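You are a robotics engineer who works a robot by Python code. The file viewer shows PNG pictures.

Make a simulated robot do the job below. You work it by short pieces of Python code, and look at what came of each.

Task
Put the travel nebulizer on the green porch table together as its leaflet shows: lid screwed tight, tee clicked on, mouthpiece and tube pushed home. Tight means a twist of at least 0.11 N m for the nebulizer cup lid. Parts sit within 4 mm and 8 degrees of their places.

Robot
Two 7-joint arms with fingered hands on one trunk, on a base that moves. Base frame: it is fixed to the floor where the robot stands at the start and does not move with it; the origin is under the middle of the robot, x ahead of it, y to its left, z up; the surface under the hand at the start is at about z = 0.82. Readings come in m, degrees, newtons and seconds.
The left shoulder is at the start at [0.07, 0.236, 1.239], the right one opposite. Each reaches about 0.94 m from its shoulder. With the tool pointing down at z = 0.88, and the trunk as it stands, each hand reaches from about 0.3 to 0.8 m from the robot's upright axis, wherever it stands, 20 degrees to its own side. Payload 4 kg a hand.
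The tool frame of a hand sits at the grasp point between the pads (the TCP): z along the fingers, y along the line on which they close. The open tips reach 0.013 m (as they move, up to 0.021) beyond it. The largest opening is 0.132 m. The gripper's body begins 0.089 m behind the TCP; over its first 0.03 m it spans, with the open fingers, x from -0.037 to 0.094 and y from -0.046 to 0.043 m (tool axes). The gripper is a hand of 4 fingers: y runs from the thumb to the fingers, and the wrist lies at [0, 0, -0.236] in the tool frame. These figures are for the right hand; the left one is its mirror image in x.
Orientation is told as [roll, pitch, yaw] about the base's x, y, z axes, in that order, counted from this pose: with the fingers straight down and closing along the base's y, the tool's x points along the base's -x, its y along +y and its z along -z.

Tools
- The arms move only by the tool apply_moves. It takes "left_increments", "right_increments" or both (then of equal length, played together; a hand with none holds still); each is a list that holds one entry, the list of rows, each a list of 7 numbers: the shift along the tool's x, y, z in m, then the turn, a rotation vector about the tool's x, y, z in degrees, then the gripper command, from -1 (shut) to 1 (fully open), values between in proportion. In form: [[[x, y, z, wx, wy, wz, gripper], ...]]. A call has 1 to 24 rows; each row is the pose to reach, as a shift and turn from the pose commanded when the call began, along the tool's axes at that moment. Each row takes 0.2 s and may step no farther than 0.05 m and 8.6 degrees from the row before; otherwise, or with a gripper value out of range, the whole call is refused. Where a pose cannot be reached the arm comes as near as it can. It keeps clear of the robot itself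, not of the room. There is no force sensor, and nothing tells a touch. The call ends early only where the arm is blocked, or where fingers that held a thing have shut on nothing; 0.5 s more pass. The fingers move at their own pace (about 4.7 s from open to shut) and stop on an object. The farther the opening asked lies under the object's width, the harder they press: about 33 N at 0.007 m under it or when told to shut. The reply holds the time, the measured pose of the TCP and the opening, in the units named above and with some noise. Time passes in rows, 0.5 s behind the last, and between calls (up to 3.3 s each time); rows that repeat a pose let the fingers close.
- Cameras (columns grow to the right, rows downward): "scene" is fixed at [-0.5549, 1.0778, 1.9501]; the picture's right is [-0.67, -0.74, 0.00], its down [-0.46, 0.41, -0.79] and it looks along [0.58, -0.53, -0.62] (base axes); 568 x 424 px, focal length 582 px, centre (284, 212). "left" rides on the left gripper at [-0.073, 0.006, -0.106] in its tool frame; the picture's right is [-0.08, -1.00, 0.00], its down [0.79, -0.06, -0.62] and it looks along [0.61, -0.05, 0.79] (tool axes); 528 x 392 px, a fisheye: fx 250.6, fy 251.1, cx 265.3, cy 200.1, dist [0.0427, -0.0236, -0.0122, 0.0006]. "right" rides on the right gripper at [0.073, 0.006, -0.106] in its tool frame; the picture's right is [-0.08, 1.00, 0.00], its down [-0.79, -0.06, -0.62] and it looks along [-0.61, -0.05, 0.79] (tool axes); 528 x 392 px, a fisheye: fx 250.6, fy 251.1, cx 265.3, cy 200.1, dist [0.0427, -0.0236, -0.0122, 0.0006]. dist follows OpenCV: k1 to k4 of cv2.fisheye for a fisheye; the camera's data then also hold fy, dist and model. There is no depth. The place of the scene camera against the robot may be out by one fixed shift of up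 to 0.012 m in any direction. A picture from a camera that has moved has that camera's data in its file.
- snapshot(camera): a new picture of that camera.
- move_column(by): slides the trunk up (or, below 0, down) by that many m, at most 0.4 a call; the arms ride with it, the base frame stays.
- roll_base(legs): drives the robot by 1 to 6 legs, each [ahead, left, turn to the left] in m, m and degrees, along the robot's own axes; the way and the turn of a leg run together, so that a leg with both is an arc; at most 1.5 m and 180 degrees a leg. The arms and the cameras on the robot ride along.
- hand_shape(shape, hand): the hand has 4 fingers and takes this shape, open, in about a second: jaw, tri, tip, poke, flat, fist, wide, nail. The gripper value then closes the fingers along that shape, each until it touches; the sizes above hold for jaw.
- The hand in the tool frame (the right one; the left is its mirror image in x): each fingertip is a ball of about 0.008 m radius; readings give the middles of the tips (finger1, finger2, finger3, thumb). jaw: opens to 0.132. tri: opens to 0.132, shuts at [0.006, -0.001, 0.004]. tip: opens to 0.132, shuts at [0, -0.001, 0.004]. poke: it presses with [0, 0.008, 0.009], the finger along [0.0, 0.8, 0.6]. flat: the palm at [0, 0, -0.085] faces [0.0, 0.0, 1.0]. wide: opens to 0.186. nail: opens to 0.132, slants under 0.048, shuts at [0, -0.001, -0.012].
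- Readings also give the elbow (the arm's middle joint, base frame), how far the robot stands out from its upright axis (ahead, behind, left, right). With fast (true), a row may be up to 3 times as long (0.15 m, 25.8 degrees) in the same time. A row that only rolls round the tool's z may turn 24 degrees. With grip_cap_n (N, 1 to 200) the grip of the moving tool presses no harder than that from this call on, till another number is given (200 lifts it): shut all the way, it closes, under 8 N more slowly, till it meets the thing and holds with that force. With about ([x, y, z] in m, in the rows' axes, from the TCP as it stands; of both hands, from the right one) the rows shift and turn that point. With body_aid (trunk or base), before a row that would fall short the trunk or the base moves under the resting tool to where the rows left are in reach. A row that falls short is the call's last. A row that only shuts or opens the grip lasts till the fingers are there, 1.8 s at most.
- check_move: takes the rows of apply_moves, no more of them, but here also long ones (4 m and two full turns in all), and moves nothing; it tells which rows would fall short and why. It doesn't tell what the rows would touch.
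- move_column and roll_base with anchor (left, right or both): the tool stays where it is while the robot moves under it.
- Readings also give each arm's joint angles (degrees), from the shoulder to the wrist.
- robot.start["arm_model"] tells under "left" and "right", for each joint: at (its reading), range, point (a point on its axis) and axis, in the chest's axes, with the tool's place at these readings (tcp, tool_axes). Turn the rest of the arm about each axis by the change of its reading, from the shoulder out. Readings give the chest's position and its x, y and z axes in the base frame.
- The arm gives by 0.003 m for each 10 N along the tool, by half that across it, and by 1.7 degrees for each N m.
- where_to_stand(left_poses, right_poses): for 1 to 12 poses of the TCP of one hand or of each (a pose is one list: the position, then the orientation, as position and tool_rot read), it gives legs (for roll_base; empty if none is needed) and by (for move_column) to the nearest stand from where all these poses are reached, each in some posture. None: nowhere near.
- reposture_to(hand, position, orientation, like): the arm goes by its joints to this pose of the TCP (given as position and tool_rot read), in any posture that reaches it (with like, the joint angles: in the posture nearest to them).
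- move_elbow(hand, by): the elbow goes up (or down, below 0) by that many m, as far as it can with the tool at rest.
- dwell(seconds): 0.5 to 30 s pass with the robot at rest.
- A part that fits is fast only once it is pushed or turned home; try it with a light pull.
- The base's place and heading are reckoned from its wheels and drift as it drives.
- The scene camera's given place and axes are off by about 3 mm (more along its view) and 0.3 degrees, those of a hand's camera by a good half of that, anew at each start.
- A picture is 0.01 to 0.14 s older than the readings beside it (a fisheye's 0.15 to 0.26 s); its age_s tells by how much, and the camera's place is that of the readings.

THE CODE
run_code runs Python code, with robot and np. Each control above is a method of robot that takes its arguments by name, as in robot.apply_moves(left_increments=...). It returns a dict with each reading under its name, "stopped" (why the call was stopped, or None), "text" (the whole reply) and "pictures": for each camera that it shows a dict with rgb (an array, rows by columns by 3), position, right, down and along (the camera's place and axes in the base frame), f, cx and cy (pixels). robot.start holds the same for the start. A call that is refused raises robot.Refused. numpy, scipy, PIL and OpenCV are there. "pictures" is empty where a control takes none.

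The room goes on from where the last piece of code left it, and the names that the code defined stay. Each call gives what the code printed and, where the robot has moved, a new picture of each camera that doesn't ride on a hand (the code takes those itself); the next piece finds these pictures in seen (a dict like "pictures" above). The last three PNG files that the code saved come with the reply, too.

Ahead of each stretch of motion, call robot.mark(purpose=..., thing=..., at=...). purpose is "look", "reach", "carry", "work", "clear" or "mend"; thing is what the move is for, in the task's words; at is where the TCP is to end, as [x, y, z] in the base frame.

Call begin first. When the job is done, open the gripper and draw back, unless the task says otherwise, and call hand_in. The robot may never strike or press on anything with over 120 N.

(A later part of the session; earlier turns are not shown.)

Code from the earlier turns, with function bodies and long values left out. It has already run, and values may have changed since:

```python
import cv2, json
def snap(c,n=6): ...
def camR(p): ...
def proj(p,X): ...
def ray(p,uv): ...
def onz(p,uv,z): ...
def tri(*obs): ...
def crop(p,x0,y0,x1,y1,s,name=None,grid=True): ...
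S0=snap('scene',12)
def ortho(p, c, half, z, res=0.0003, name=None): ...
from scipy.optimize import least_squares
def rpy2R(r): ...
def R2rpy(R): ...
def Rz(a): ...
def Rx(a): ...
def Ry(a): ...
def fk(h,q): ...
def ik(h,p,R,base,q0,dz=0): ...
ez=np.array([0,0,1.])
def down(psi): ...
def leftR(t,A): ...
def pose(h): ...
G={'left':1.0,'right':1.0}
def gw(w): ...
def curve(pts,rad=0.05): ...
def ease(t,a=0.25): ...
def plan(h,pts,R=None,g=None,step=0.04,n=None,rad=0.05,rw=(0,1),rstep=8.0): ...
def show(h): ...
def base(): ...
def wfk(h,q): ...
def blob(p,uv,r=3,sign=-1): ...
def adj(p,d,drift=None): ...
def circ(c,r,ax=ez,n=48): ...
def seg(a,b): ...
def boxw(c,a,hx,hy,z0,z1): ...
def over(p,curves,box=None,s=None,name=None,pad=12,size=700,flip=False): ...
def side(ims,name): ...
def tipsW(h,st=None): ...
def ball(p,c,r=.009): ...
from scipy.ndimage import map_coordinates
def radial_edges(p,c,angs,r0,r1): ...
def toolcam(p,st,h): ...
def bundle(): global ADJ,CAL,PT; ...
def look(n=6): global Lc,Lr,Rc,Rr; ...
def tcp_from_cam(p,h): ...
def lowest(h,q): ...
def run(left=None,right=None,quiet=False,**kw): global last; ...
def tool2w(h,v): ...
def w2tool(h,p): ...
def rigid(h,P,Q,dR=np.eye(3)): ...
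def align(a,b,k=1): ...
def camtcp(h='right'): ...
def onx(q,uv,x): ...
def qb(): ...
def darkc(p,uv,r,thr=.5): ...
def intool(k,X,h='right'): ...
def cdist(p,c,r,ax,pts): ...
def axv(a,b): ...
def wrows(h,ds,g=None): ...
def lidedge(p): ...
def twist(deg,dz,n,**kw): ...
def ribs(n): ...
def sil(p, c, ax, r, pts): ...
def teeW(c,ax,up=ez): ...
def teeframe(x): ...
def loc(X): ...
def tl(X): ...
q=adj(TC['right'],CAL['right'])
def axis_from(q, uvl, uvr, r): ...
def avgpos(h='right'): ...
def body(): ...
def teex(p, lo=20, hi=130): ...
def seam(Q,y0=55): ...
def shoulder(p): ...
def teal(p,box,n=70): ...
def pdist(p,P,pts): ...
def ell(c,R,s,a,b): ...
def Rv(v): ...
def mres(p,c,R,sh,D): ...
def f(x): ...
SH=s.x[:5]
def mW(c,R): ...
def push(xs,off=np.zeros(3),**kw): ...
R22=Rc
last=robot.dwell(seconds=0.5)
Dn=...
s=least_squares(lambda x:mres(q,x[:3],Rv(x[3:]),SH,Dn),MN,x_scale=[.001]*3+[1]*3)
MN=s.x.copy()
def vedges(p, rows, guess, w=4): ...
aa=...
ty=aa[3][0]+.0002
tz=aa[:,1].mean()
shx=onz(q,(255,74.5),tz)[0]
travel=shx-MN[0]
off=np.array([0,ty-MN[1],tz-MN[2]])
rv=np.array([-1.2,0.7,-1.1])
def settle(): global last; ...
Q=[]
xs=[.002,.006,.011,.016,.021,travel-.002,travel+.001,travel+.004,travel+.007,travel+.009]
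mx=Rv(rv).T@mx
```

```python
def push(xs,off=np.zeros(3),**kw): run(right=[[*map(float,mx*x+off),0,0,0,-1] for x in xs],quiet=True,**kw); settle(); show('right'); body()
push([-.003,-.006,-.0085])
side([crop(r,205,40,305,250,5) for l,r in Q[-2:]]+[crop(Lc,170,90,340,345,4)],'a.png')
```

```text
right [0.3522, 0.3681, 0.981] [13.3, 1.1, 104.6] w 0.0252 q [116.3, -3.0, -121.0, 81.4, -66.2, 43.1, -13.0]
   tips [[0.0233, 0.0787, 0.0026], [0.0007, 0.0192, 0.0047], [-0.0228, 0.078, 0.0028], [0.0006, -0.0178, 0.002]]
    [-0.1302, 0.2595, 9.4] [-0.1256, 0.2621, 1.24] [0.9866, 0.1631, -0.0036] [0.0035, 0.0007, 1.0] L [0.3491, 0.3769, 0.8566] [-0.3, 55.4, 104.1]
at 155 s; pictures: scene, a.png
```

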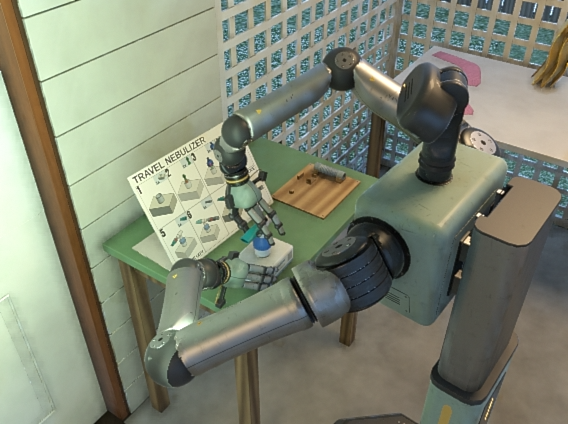

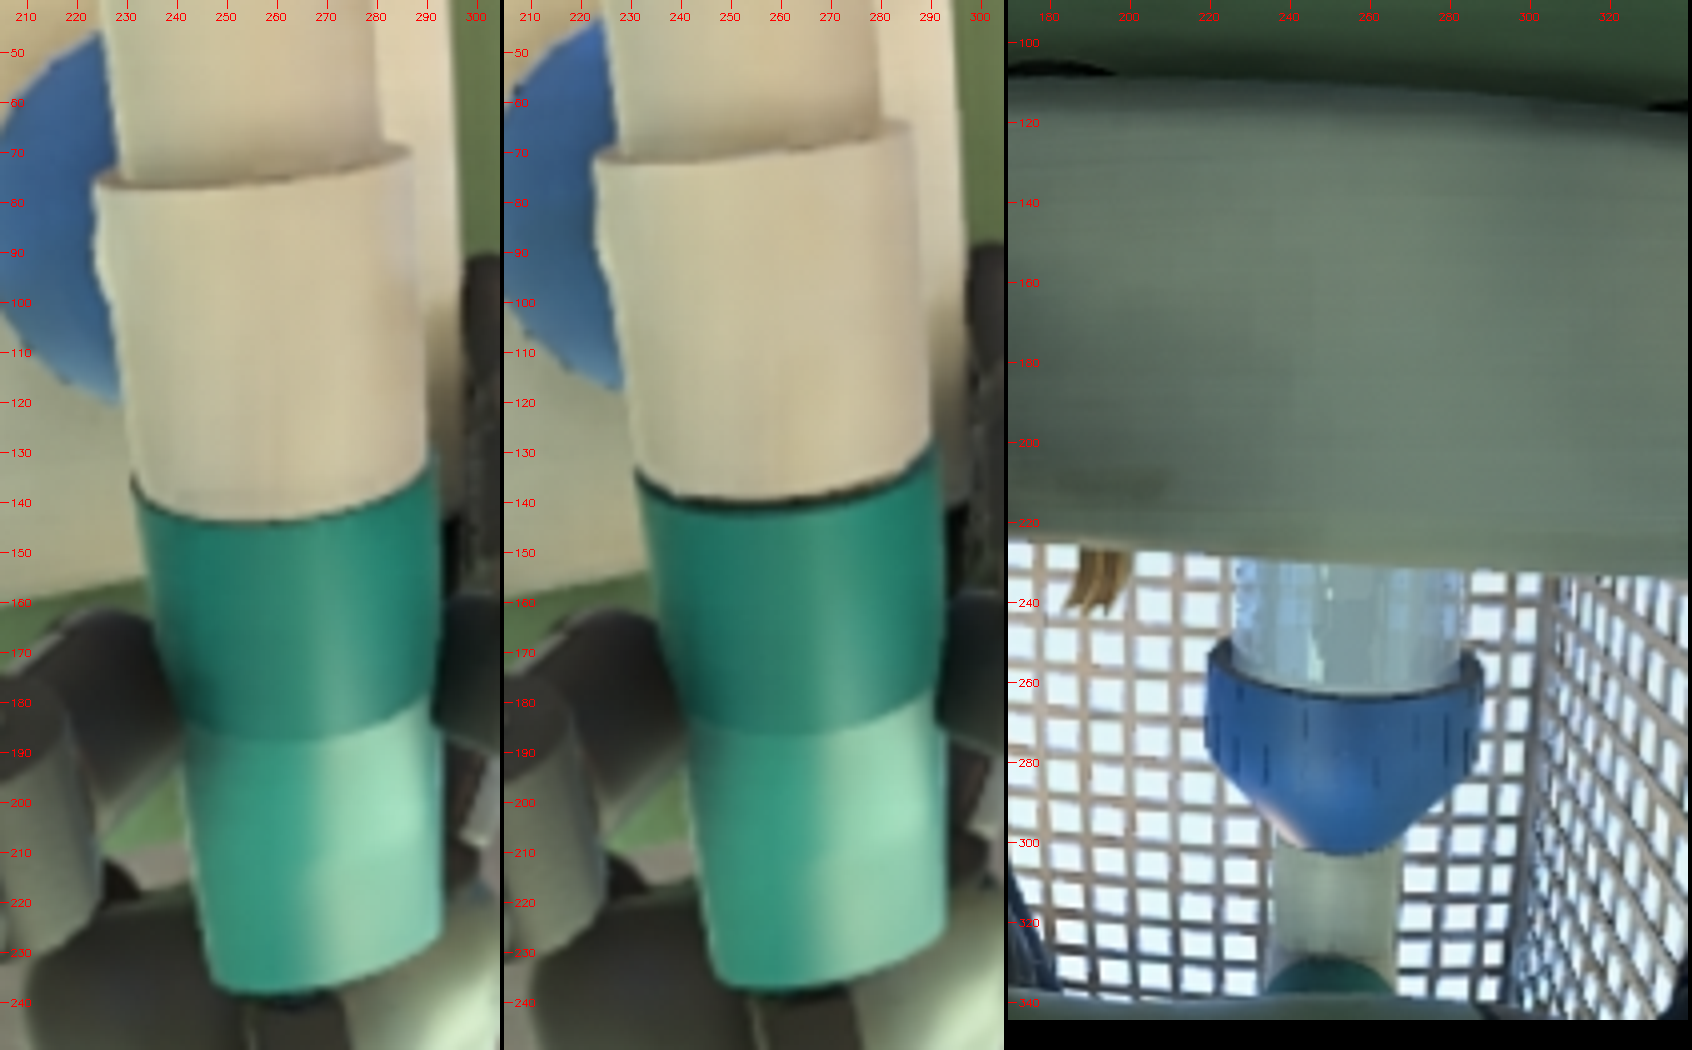

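```python
push([.002,.005,.006,.006,.0025])
run(right=[[0,0,0,0,0,0,gw(.040)]]); settle()
side([crop(r,205,40,305,250,5) for l,r in Q[-2:]]+[crop(R22,205,40,305,250,5)],'a.png'); side([crop(l,225,290,280,345,7) for l,r in Q[-3:]],'b.png')
```

```text
right [0.3524, 0.3675, 0.9814] [13.1, 1.0, 104.6] w 0.0246 q [116.4, -2.7, -120.9, 81.6, -66.2, 43.1, -13.0]
   tips [[0.0233, 0.0787, 0.0026], [0.0007, 0.0192, 0.0047], [-0.0228, 0.078, 0.0028], [0.0006, -0.0178, 0.002]]
    [-0.1302, 0.2596, 9.4] [-0.1261, 0.2615, 1.2397] [0.9866, 0.1631, -0.0035] [0.0034, 0.0009, 1.0] L [0.3491, 0.377, 0.8566] [-0.5, 55.4, 104.2]
right [0.3523, 0.3676, 0.9827] [13.1, 1.0, 104.6] w 0.0416 q [116.5, -2.8, -120.9, 81.4, -66.3, 43.3, -13.2]
   tips [[0.0229, 0.0987, -0.0092], [-0.0001, 0.0277, 0.0056], [-0.0235, 0.0989, -0.0093], [-0.0001, -0.0292, 0.0029]]
at 159 s; pictures: scene, a.png, b.png
```

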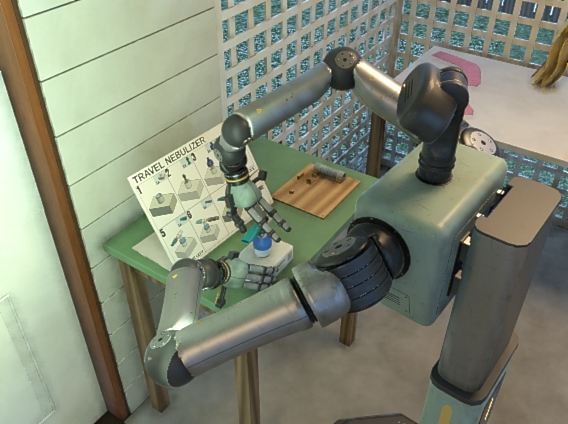

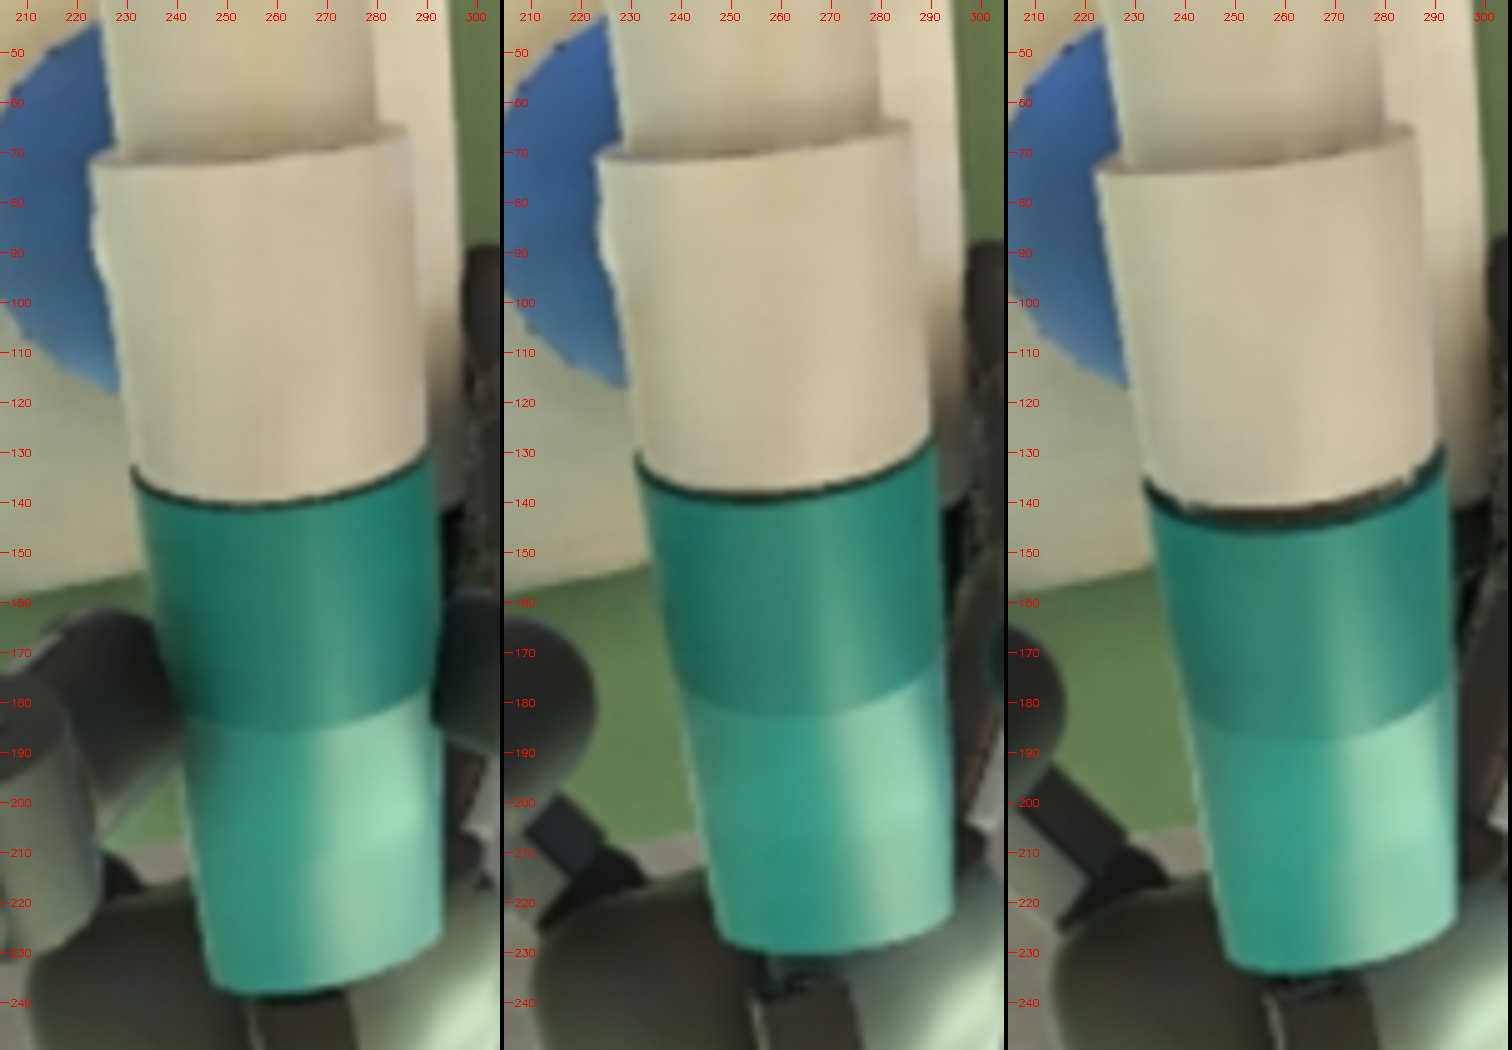

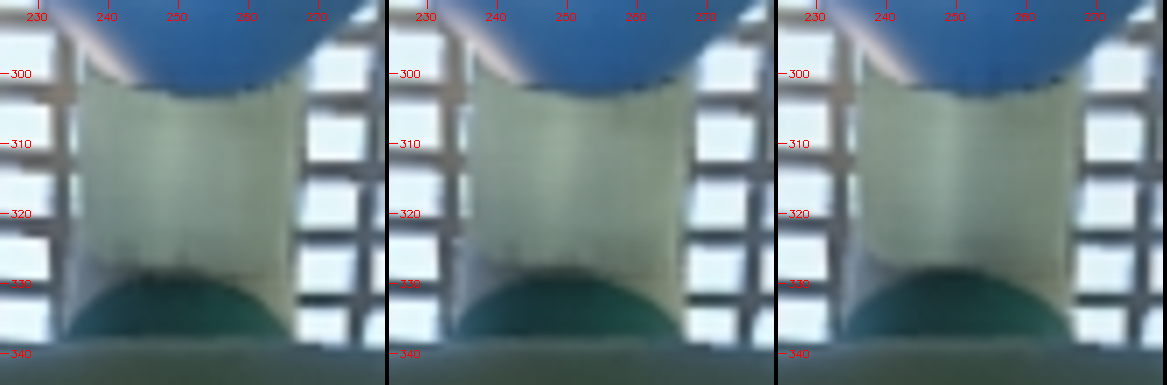

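```python
look()
from PIL import Image
Image.fromarray(Rr['rgb']).resize((1056,784),Image.LANCZOS).save('r.png')
Image.fromarray(Lr['rgb']).resize((1056,784),Image.LANCZOS).save('l.png')
S=robot.snapshot(camera='scene')['pictures']['scene']
Image.fromarray(S['rgb']).resize((1136,848),Image.LANCZOS).save('s.png')
print(last['text'])
```

```text
time_s: 158.6
left_position: [0.3491, 0.377, 0.8566]
left_tool_rot: [-0.4, 55.4, 104.2]
left_gripper_width: 0.1177
left_shape: jaw
left_fingertips: [[-0.0238, 0.0629, 0.0077], [0.0003, 0.0698, 0.0069], [0.0227, 0.0619, 0.0084], [0.0001, -0.0601, 0.0045]]
left_joint angles: [54.6, 51.8, -78.1, 105.5, -36.0, 11.4, -41.7]
left_elbow: [0.0548, 0.7861, 1.1081]
right_position: [0.3522, 0.3675, 0.9827]
right_tool_rot: [13.1, 1.0, 104.6]
right_gripper_width: 0.0416
right_shape: tip
right_fingertips: [[0.0228, 0.0999, -0.0093], [-0.0001, 0.0277, 0.0056], [-0.0235, 0.0989, -0.0093], [-0.0001, -0.0292, 0.0029]]
right_joint angles: [116.5, -2.8, -120.9, 81.4, -66.3, 43.3, -13.2]
right_elbow: [0.2797, 0.1362, 1.3788]
trunk travel left (down, up): [-0.718, 0.222]
robot x, y, heading: [-0.1302, 0.2596, 9.4]
stands out: [0.598, 0.288, 0.566, 0.301]
chest position: [-0.1263, 0.2616, 1.2397]
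chest axes: [[0.9866, 0.1632, -0.0034], [-0.1632, 0.9866, -0.0004], [0.0032, 0.001, 1.0]]
at 159 s; pictures: r.png, l.png, s.png
```

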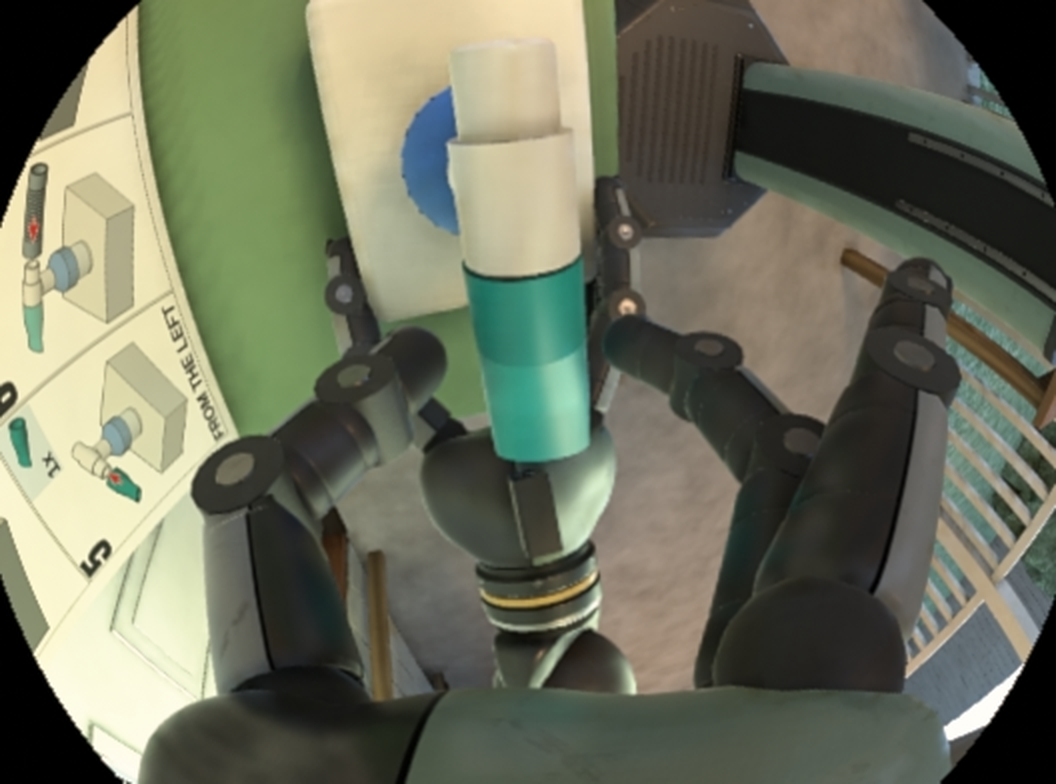

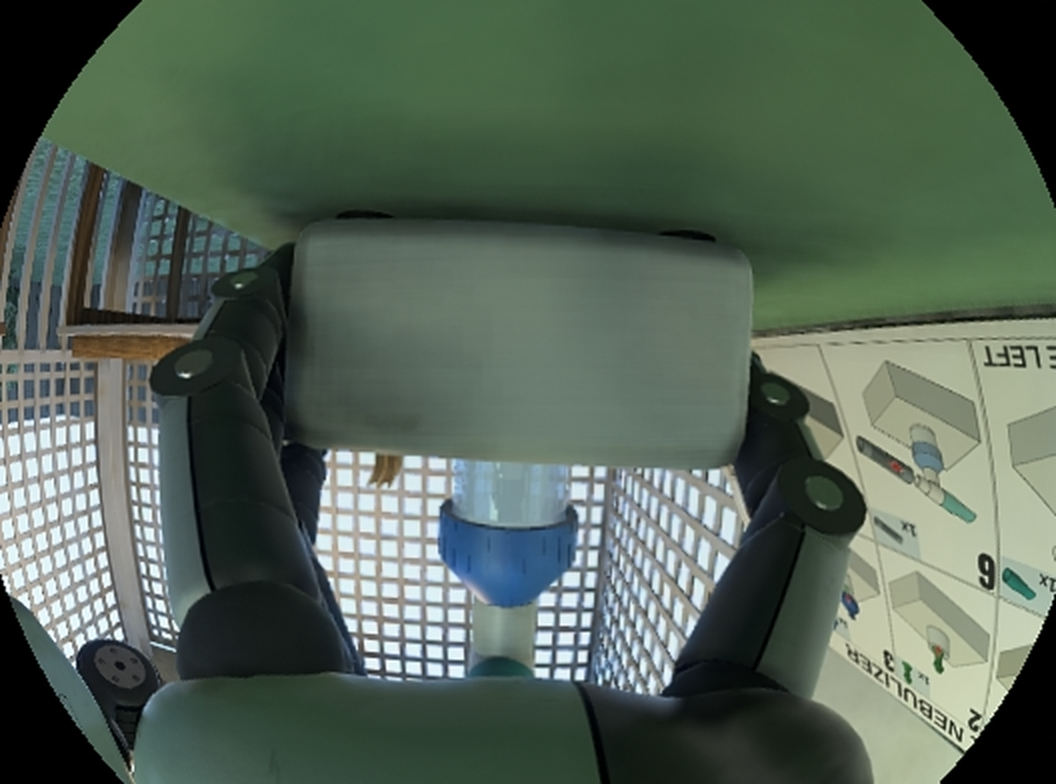

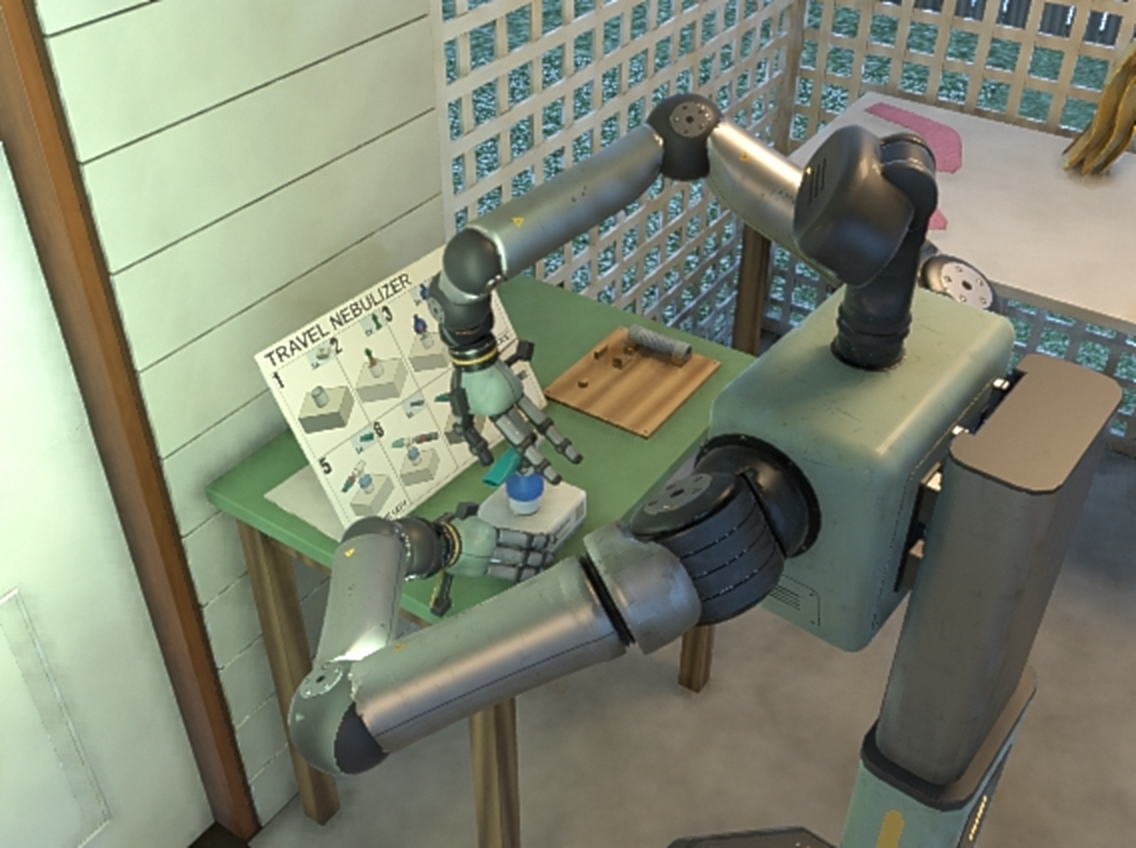

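```python
crop(Rr,215,110,315,245,8,'a.png')
S=snap('scene',12)
crop(S,225,205,290,265,14,'b.png')
side([crop(Rr,0,70,110,260,5),crop(Lr,410,165,528,335,5)],'c.png')
print(SH,MN)
```

```text
[0.0142 0.0221 0.0616 0.0147 0.0066] [ 0.024   0.002   0.0042 13.4405 -1.2073  0.2258]
at 159 s; pictures: a.png, b.png, c.png
```

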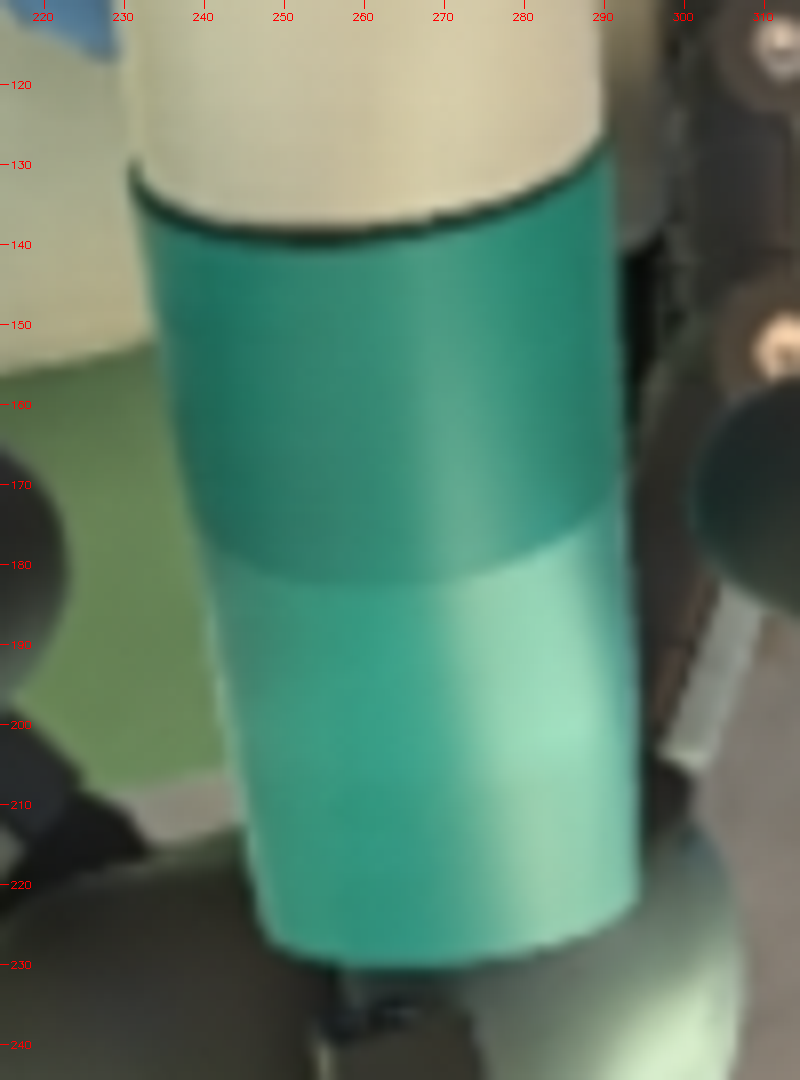

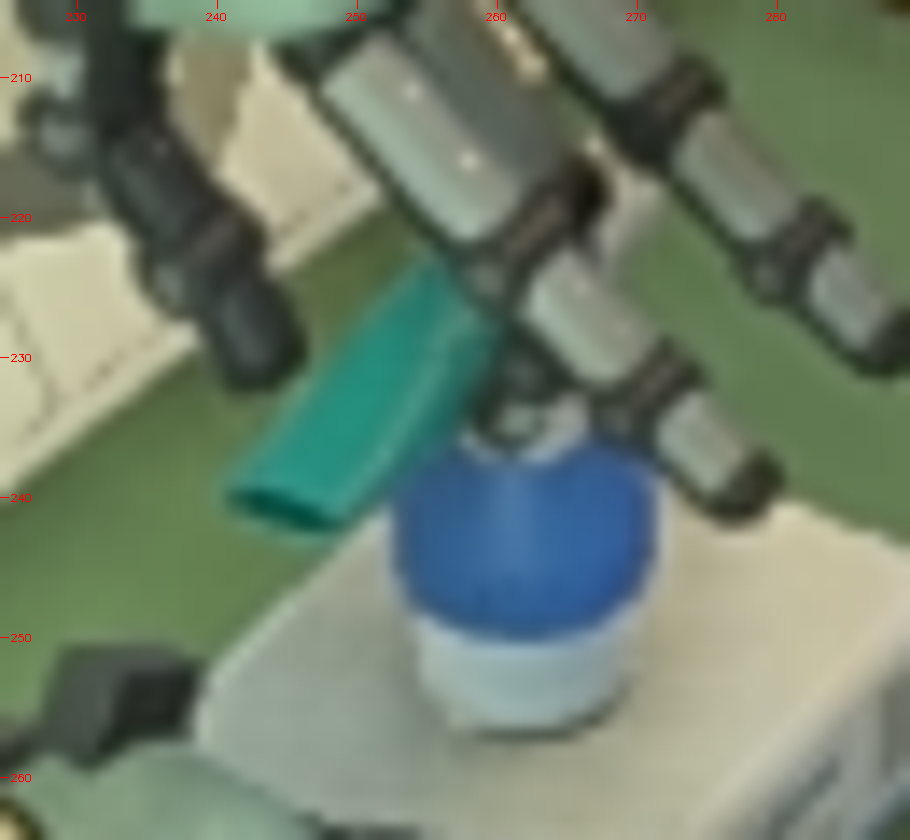

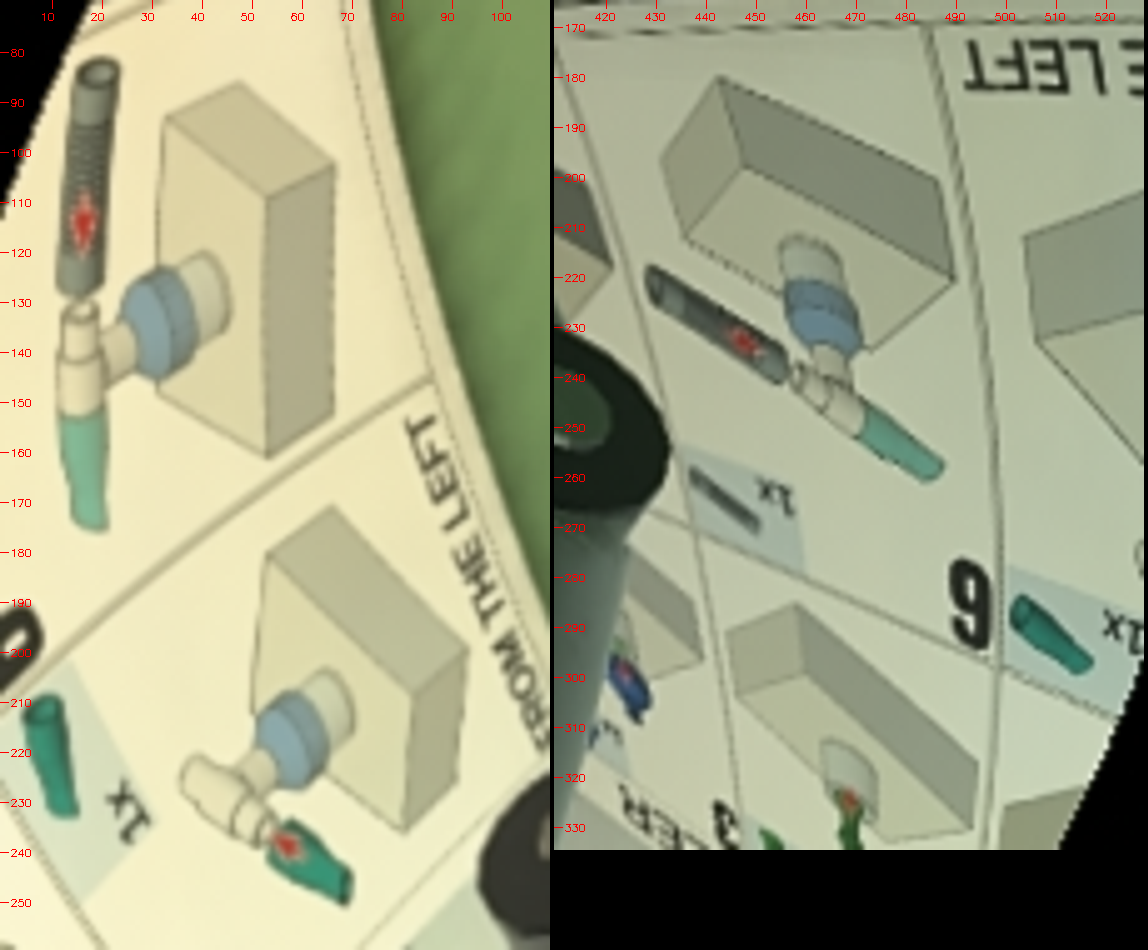

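```python
D=dict(face=[(231,133),(235,137.3),(245,140),(255,140.4),(270,138.8),(282,134.6),(290,128.5)],side=[(233,145),(236,162),(239,175),(291,135),(292,150),(292.5,168)],step=[(241,177),(250,181.3),(262,182.6),(275,181.2),(285,176.5),(291,171.5)],end=[(247.6,226.6),(252,228.8),(260,230),(270,230.2),(280,228.7),(289,225.8),(294,222)])
s=least_squares(lambda x:mres(q,x[:3],Rv(x[3:]),SH,D),MN,x_scale=[.001]*3+[1]*3)
print(s.x.round(4),np.abs(s.fun).mean())
p0,Ra=pose('right'); Rm=Ra@Rv(s.x[3:]); cm=p0+Ra@s.x[:3]
print(cm,Rm.round(3),'roll',np.degrees(np.arcsin(Rm[2,1])),'pitch',np.degrees(np.arcsin(Rm[2,0])))
print(list(ADJ.keys()),len(Q))
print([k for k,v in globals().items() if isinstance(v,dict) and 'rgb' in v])
print([ (j['range']) for j in robot.start['arm_model']['right']['joints']] if 'joints' in robot.start['arm_model']['right'] else robot.start['arm_model']['right'].keys())
```

```text
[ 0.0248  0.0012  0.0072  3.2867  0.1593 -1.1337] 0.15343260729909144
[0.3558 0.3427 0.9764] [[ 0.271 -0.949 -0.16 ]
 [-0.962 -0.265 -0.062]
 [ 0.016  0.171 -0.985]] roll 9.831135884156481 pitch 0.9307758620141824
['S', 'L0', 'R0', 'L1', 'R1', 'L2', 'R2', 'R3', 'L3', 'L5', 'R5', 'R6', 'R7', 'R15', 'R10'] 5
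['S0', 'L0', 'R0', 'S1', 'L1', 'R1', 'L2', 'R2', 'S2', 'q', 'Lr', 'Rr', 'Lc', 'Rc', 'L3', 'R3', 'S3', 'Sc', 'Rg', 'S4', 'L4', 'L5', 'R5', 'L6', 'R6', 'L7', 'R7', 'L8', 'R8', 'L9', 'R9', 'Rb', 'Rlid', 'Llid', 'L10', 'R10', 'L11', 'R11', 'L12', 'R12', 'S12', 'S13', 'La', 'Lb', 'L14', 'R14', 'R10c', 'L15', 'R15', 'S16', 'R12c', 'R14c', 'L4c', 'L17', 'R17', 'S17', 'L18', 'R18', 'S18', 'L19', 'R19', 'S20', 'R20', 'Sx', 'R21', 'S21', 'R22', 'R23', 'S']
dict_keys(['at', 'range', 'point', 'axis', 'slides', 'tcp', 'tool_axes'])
at 159 s; pictures: none, as the robot has not moved
```

```python
names=['R2','R3','R5','R10','R11','R12','R14','R15','R17','R18','R19','R20']
def lab(n):
    a=globals()[n]['rgb'].copy(); cv2.putText(a,n,(5,20),0,0.7,(255,0,0),2); return a
Image.fromarray(np.vstack([np.hstack([lab(n) for n in names[i:i+3]]) for i in (0,3)])).save('a.png')
Image.fromarray(np.vstack([np.hstack([lab(n) for n in names[i:i+3]]) for i in (6,9)])).save('b.png')
crop(S0,270,90,460,260,6,'c.png')
print(robot.start['arm_model']['right']['range'],robot.start['arm_model']['left']['range'])
```

```text
[[-66.0, 170.0], [-23.0, 147.0], [-147.0, 147.0], [2.0, 144.0], [-84.0, 84.0], [-115.0, 115.0], [-172.0, 172.0]] [[-66.0, 170.0], [-23.0, 147.0], [-147.0, 147.0], [2.0, 144.0], [-84.0, 84.0], [-115.0, 115.0], [-172.0, 172.0]]
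at 159 s; pictures: a.png, b.png, c.png
```

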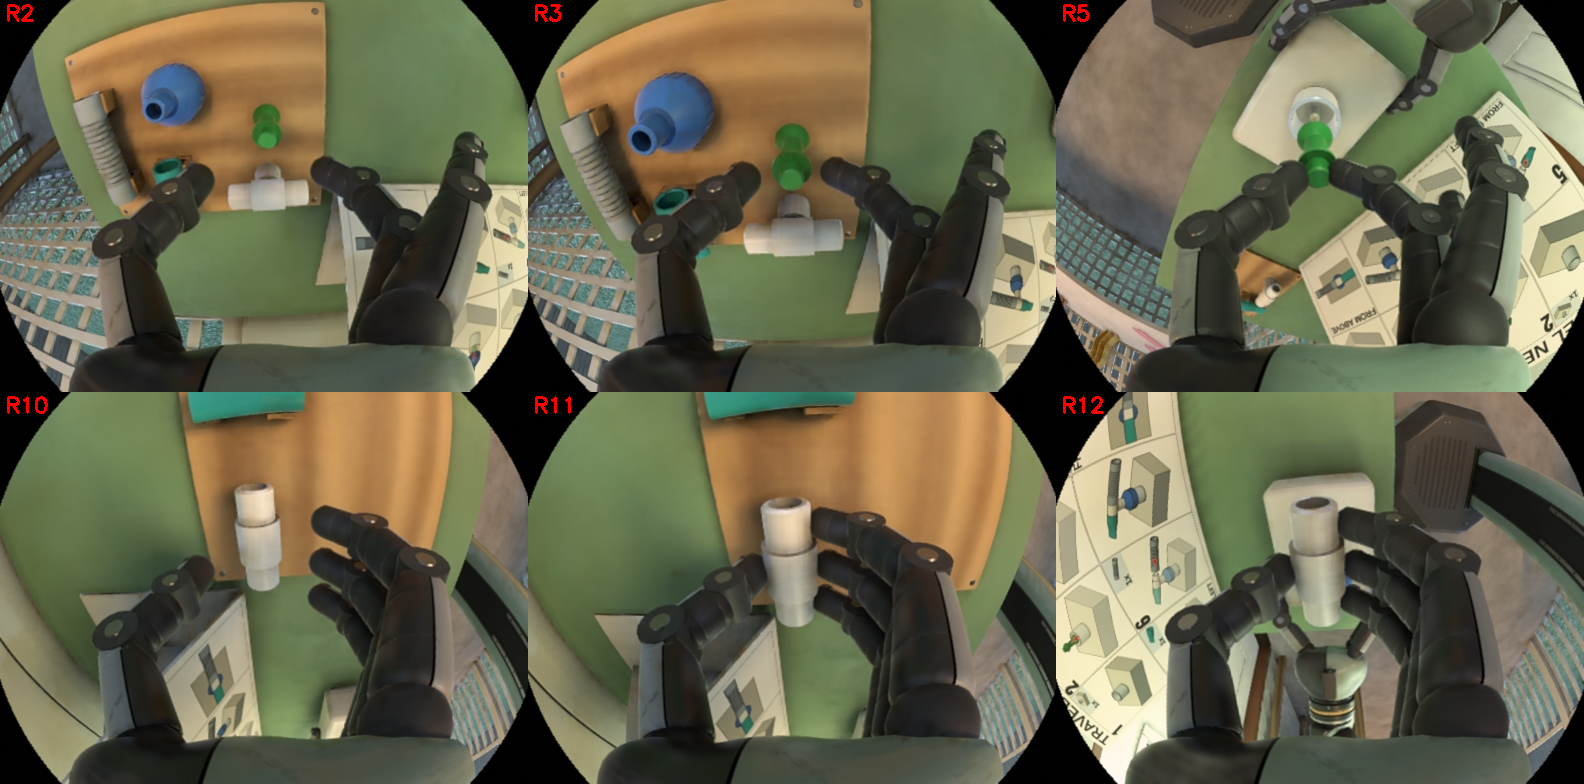

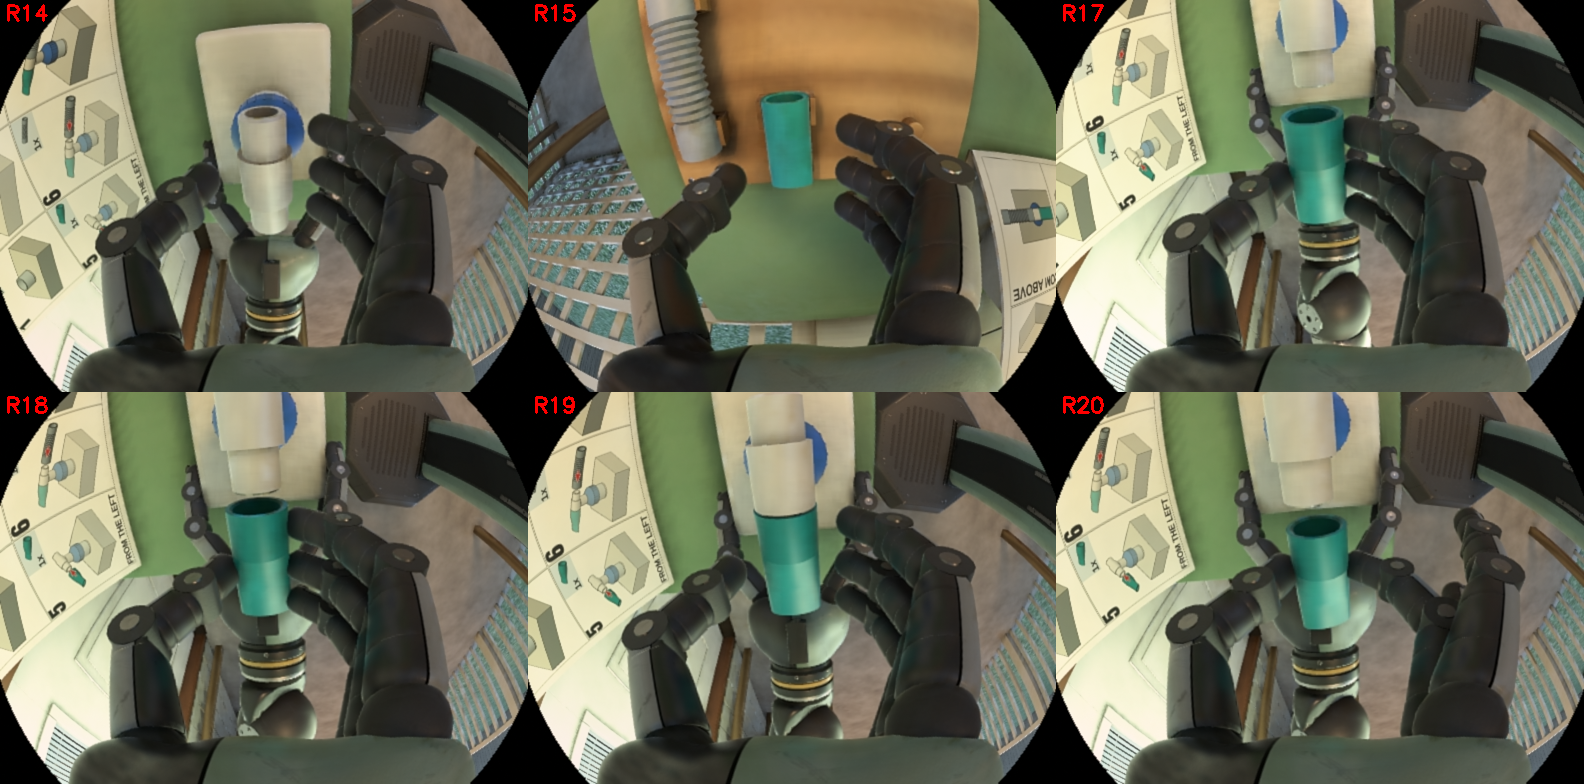

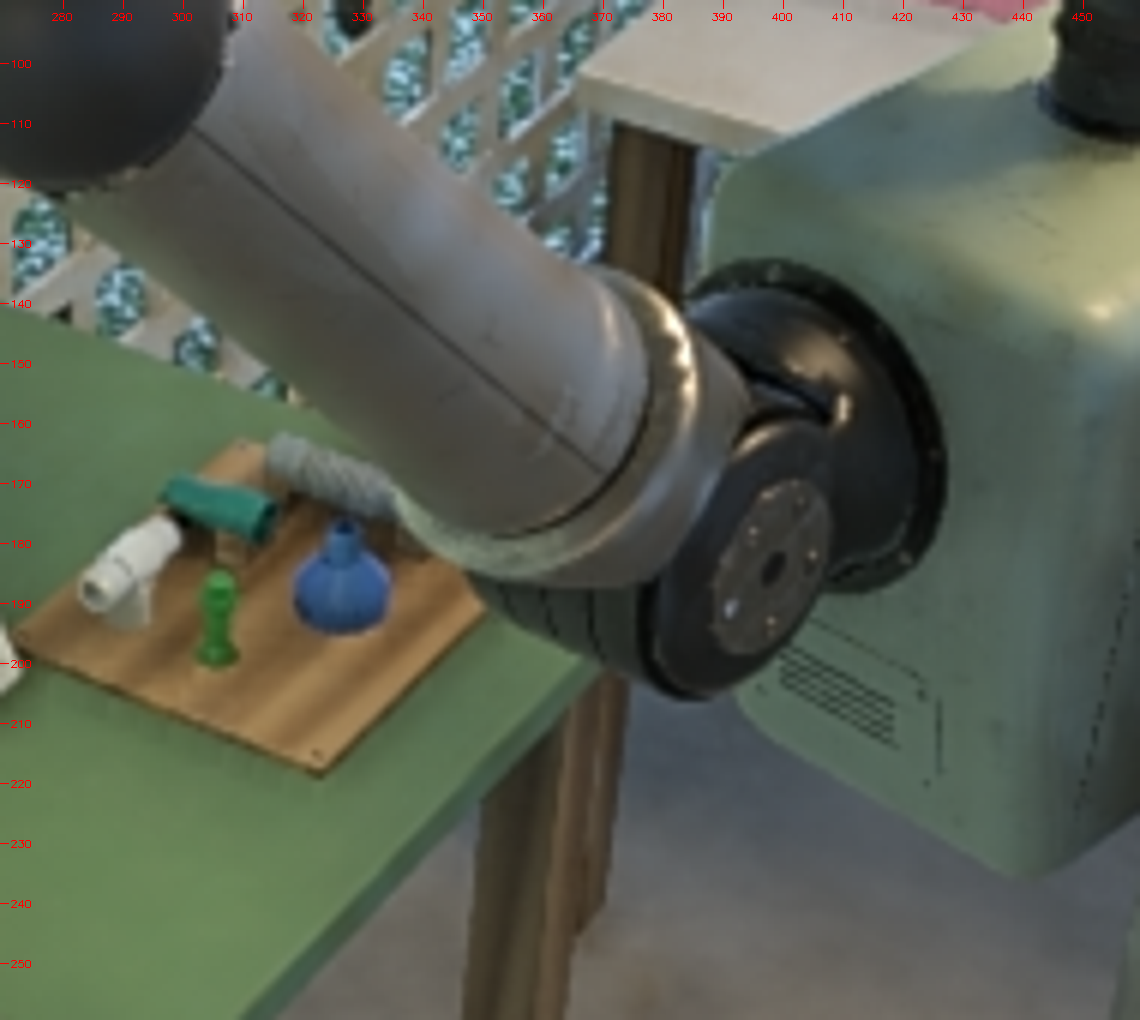

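```python
side([crop(r,215,10,315,245,3) for l,r in Q],'a.png')
side([crop(r,225,110,300,160,7,grid=False) for l,r in Q[-3:]],'b.png')
side([crop(l,205,225,300,345,4) for l,r in Q[-4:]],'c.png')
for l,r in Q: print(r['position'].round(4),l['position'].round(4))
```

```text
[0.3864 0.303  1.0848] [0.3127 0.5038 0.8577]
[0.3853 0.3031 1.0846] [0.3117 0.5026 0.8559]
[0.3838 0.306  1.0856] [0.3117 0.5025 0.856 ]
[0.3856 0.3049 1.0849] [0.3116 0.5026 0.856 ]
[0.386  0.3067 1.0856] [0.3116 0.5026 0.856 ]
at 159 s; pictures: a.png, b.png, c.png
```

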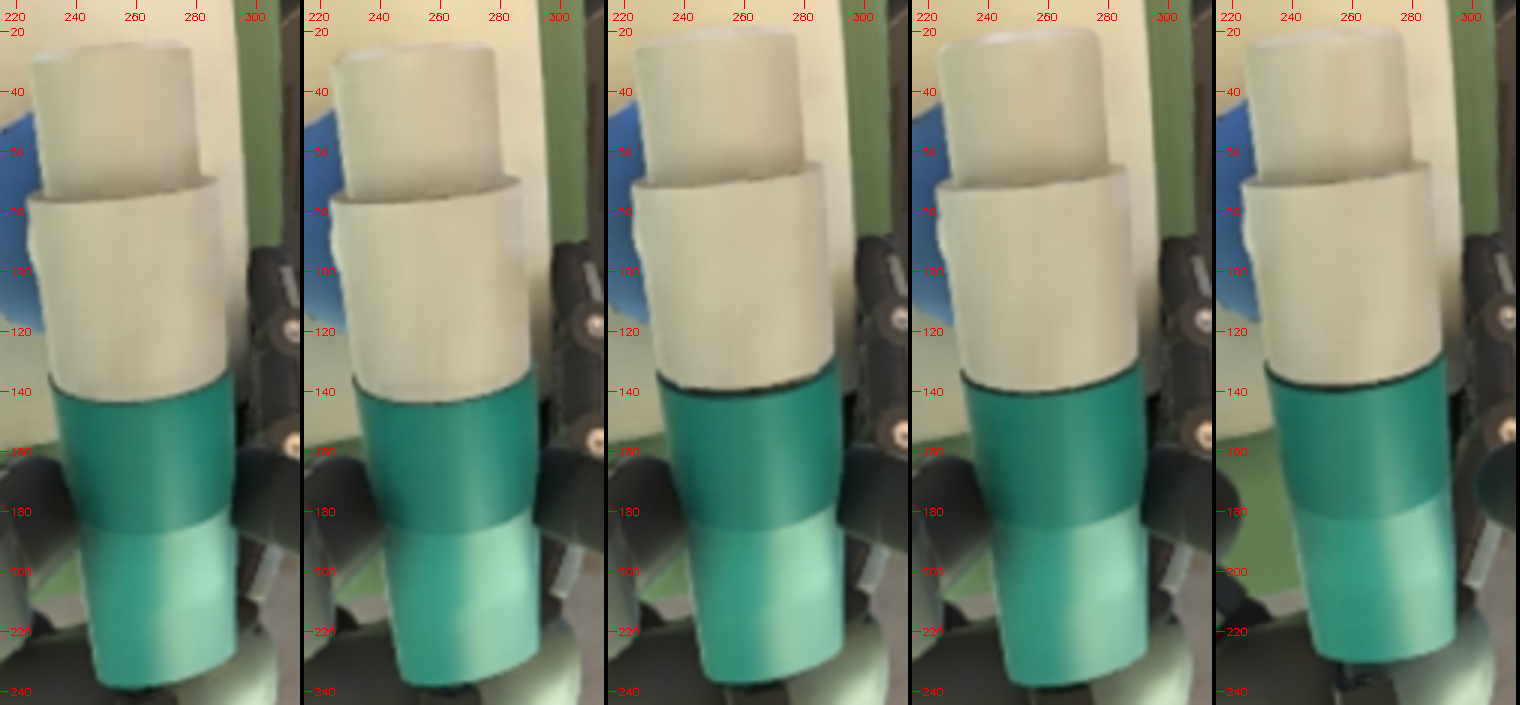

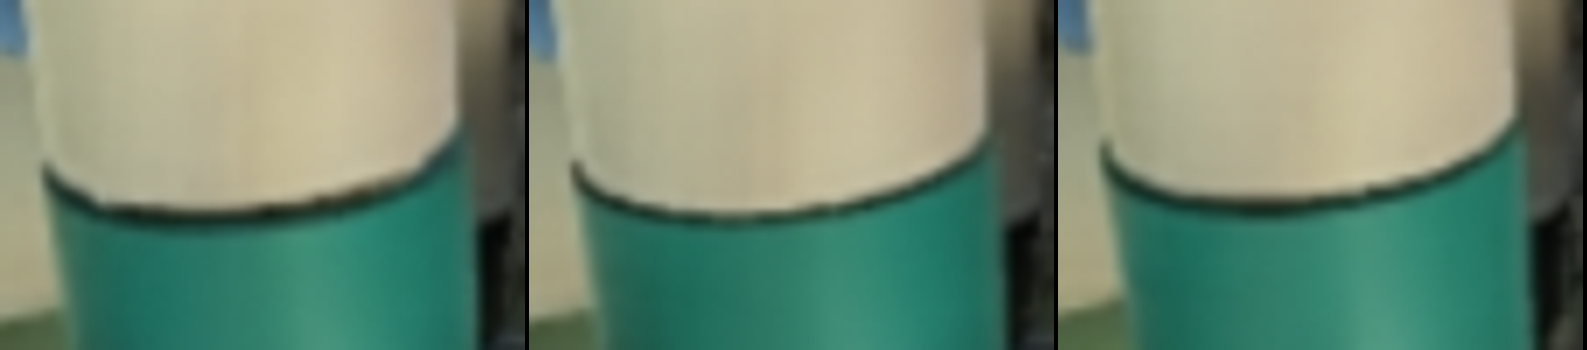

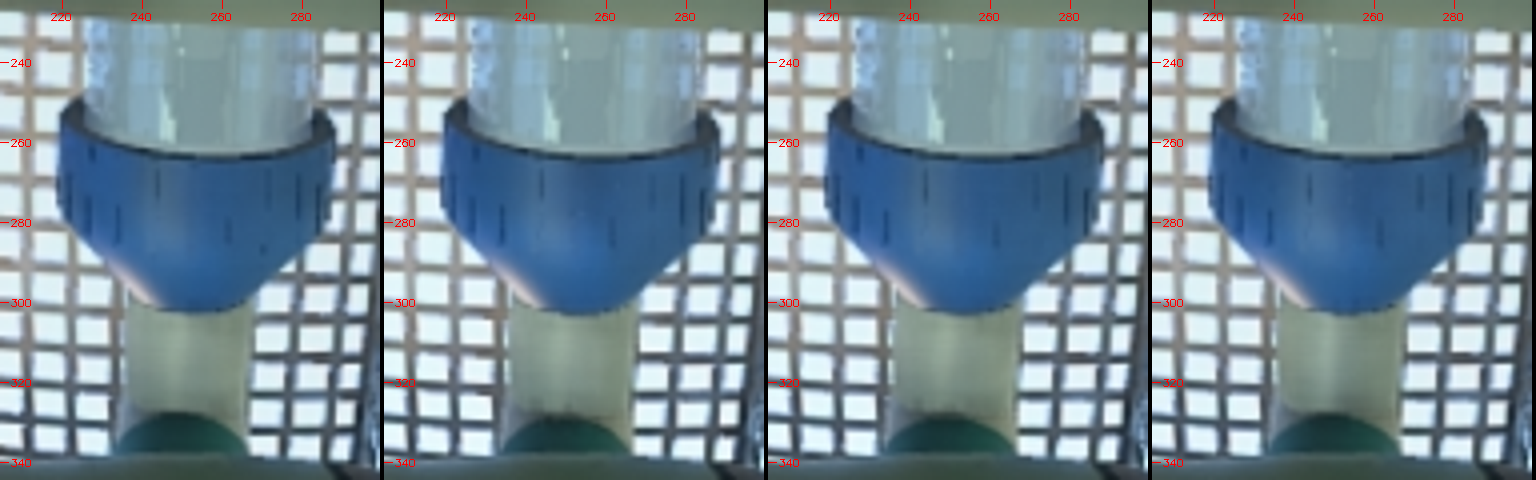

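```python
TH=14.1; tx=np.array([np.cos(np.radians(TH)),np.sin(np.radians(TH)),0]); ty=np.cross(ez,tx)
T0=np.array([0.3595,0.3283,0.9763])
def TP(s,dz=0,dx=0): return T0+s*ty+dz*ez+dx*tx
def st(X): d=np.array(X)-T0; return np.array([d@tx,d@ty,d@ez]).round(4)
print(st(pose('left')[0]),st(pose('right')[0]),G)
robot.mark(purpose='mend',thing='mouthpiece',at=list(map(float,TP(0.031,0.003))))
run(left=wrows('left',[[0,0,.003]],1.0))
last=robot.hand_shape(shape='tip',hand='left'); G['left']=1.0
n=10
Lrows=plan('left',[TP(.088,-.088),TP(.085,-.008),TP(.048,.003)],leftR(35,TH),1.0,n=n,rad=.04)
for i,r in enumerate(Lrows): r[6]=1.0 if i<4 else gw(.06)
Rrows=plan('right',[TP(-.0245,.0045)],down(90+TH),G['right'],n=n)
print(robot.check_move(left_increments=[Lrows],right_increments=[Rrows])['text'])
print(np.array(Lrows).round(3)); print(np.array(Rrows)[-1].round(3))
```

```text
[ 0.0018  0.0498 -0.1197] [0.0025 0.0398 0.0064] {'left': -1, 'right': -0.3939393939393939}
left [0.3486, 0.3784, 0.8563] [-0.8, 55.1, 103.8] w 0.1193 q [54.6, 52.0, -78.1, 105.8, -36.1, 11.0, -41.8]
   tips [[-0.0218, 0.0648, 0.0072], [0.0002, 0.0711, 0.0052], [0.0226, 0.0642, 0.0075], [-0.0001, -0.0621, 0.0051]]
every row is in reach
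left fingertips at the last pose, as now bent (base frame): [[0.246, 0.37, 0.965], [0.278, 0.352, 0.976], [0.251, 0.346, 1.004], [0.423, 0.389, 0.976]]
right fingertips at the last pose, as now bent (base frame): [[0.274, 0.256, 0.989], [0.339, 0.296, 0.974], [0.264, 0.301, 0.988], [0.394, 0.31, 0.976]]
[[ 0.001 -0.    -0.004 -0.043 -0.008 -0.013  1.   ]
 [ 0.002 -0.    -0.016 -0.163 -0.03  -0.05   1.   ]
 [ 0.007 -0.001 -0.035 -0.293 -0.054 -0.09   1.   ]
 [ 0.019 -0.001 -0.052 -0.424 -0.078 -0.13   1.   ]
 [ 0.035 -0.001 -0.065 -0.554 -0.102 -0.17  -0.091]
 [ 0.053 -0.002 -0.075 -0.684 -0.126 -0.21  -0.091]
 [ 0.072 -0.002 -0.081 -0.815 -0.151 -0.25  -0.091]
 [ 0.091 -0.002 -0.076 -0.945 -0.175 -0.29  -0.091]
 [ 0.1   -0.002 -0.068 -1.064 -0.197 -0.327 -0.091]
 [ 0.103 -0.002 -0.065 -1.108 -0.205 -0.34  -0.091]]
[ 0.066  0.003  0.004 13.093 -1.263  0.46  -0.394]
at 160 s; pictures: scene
```

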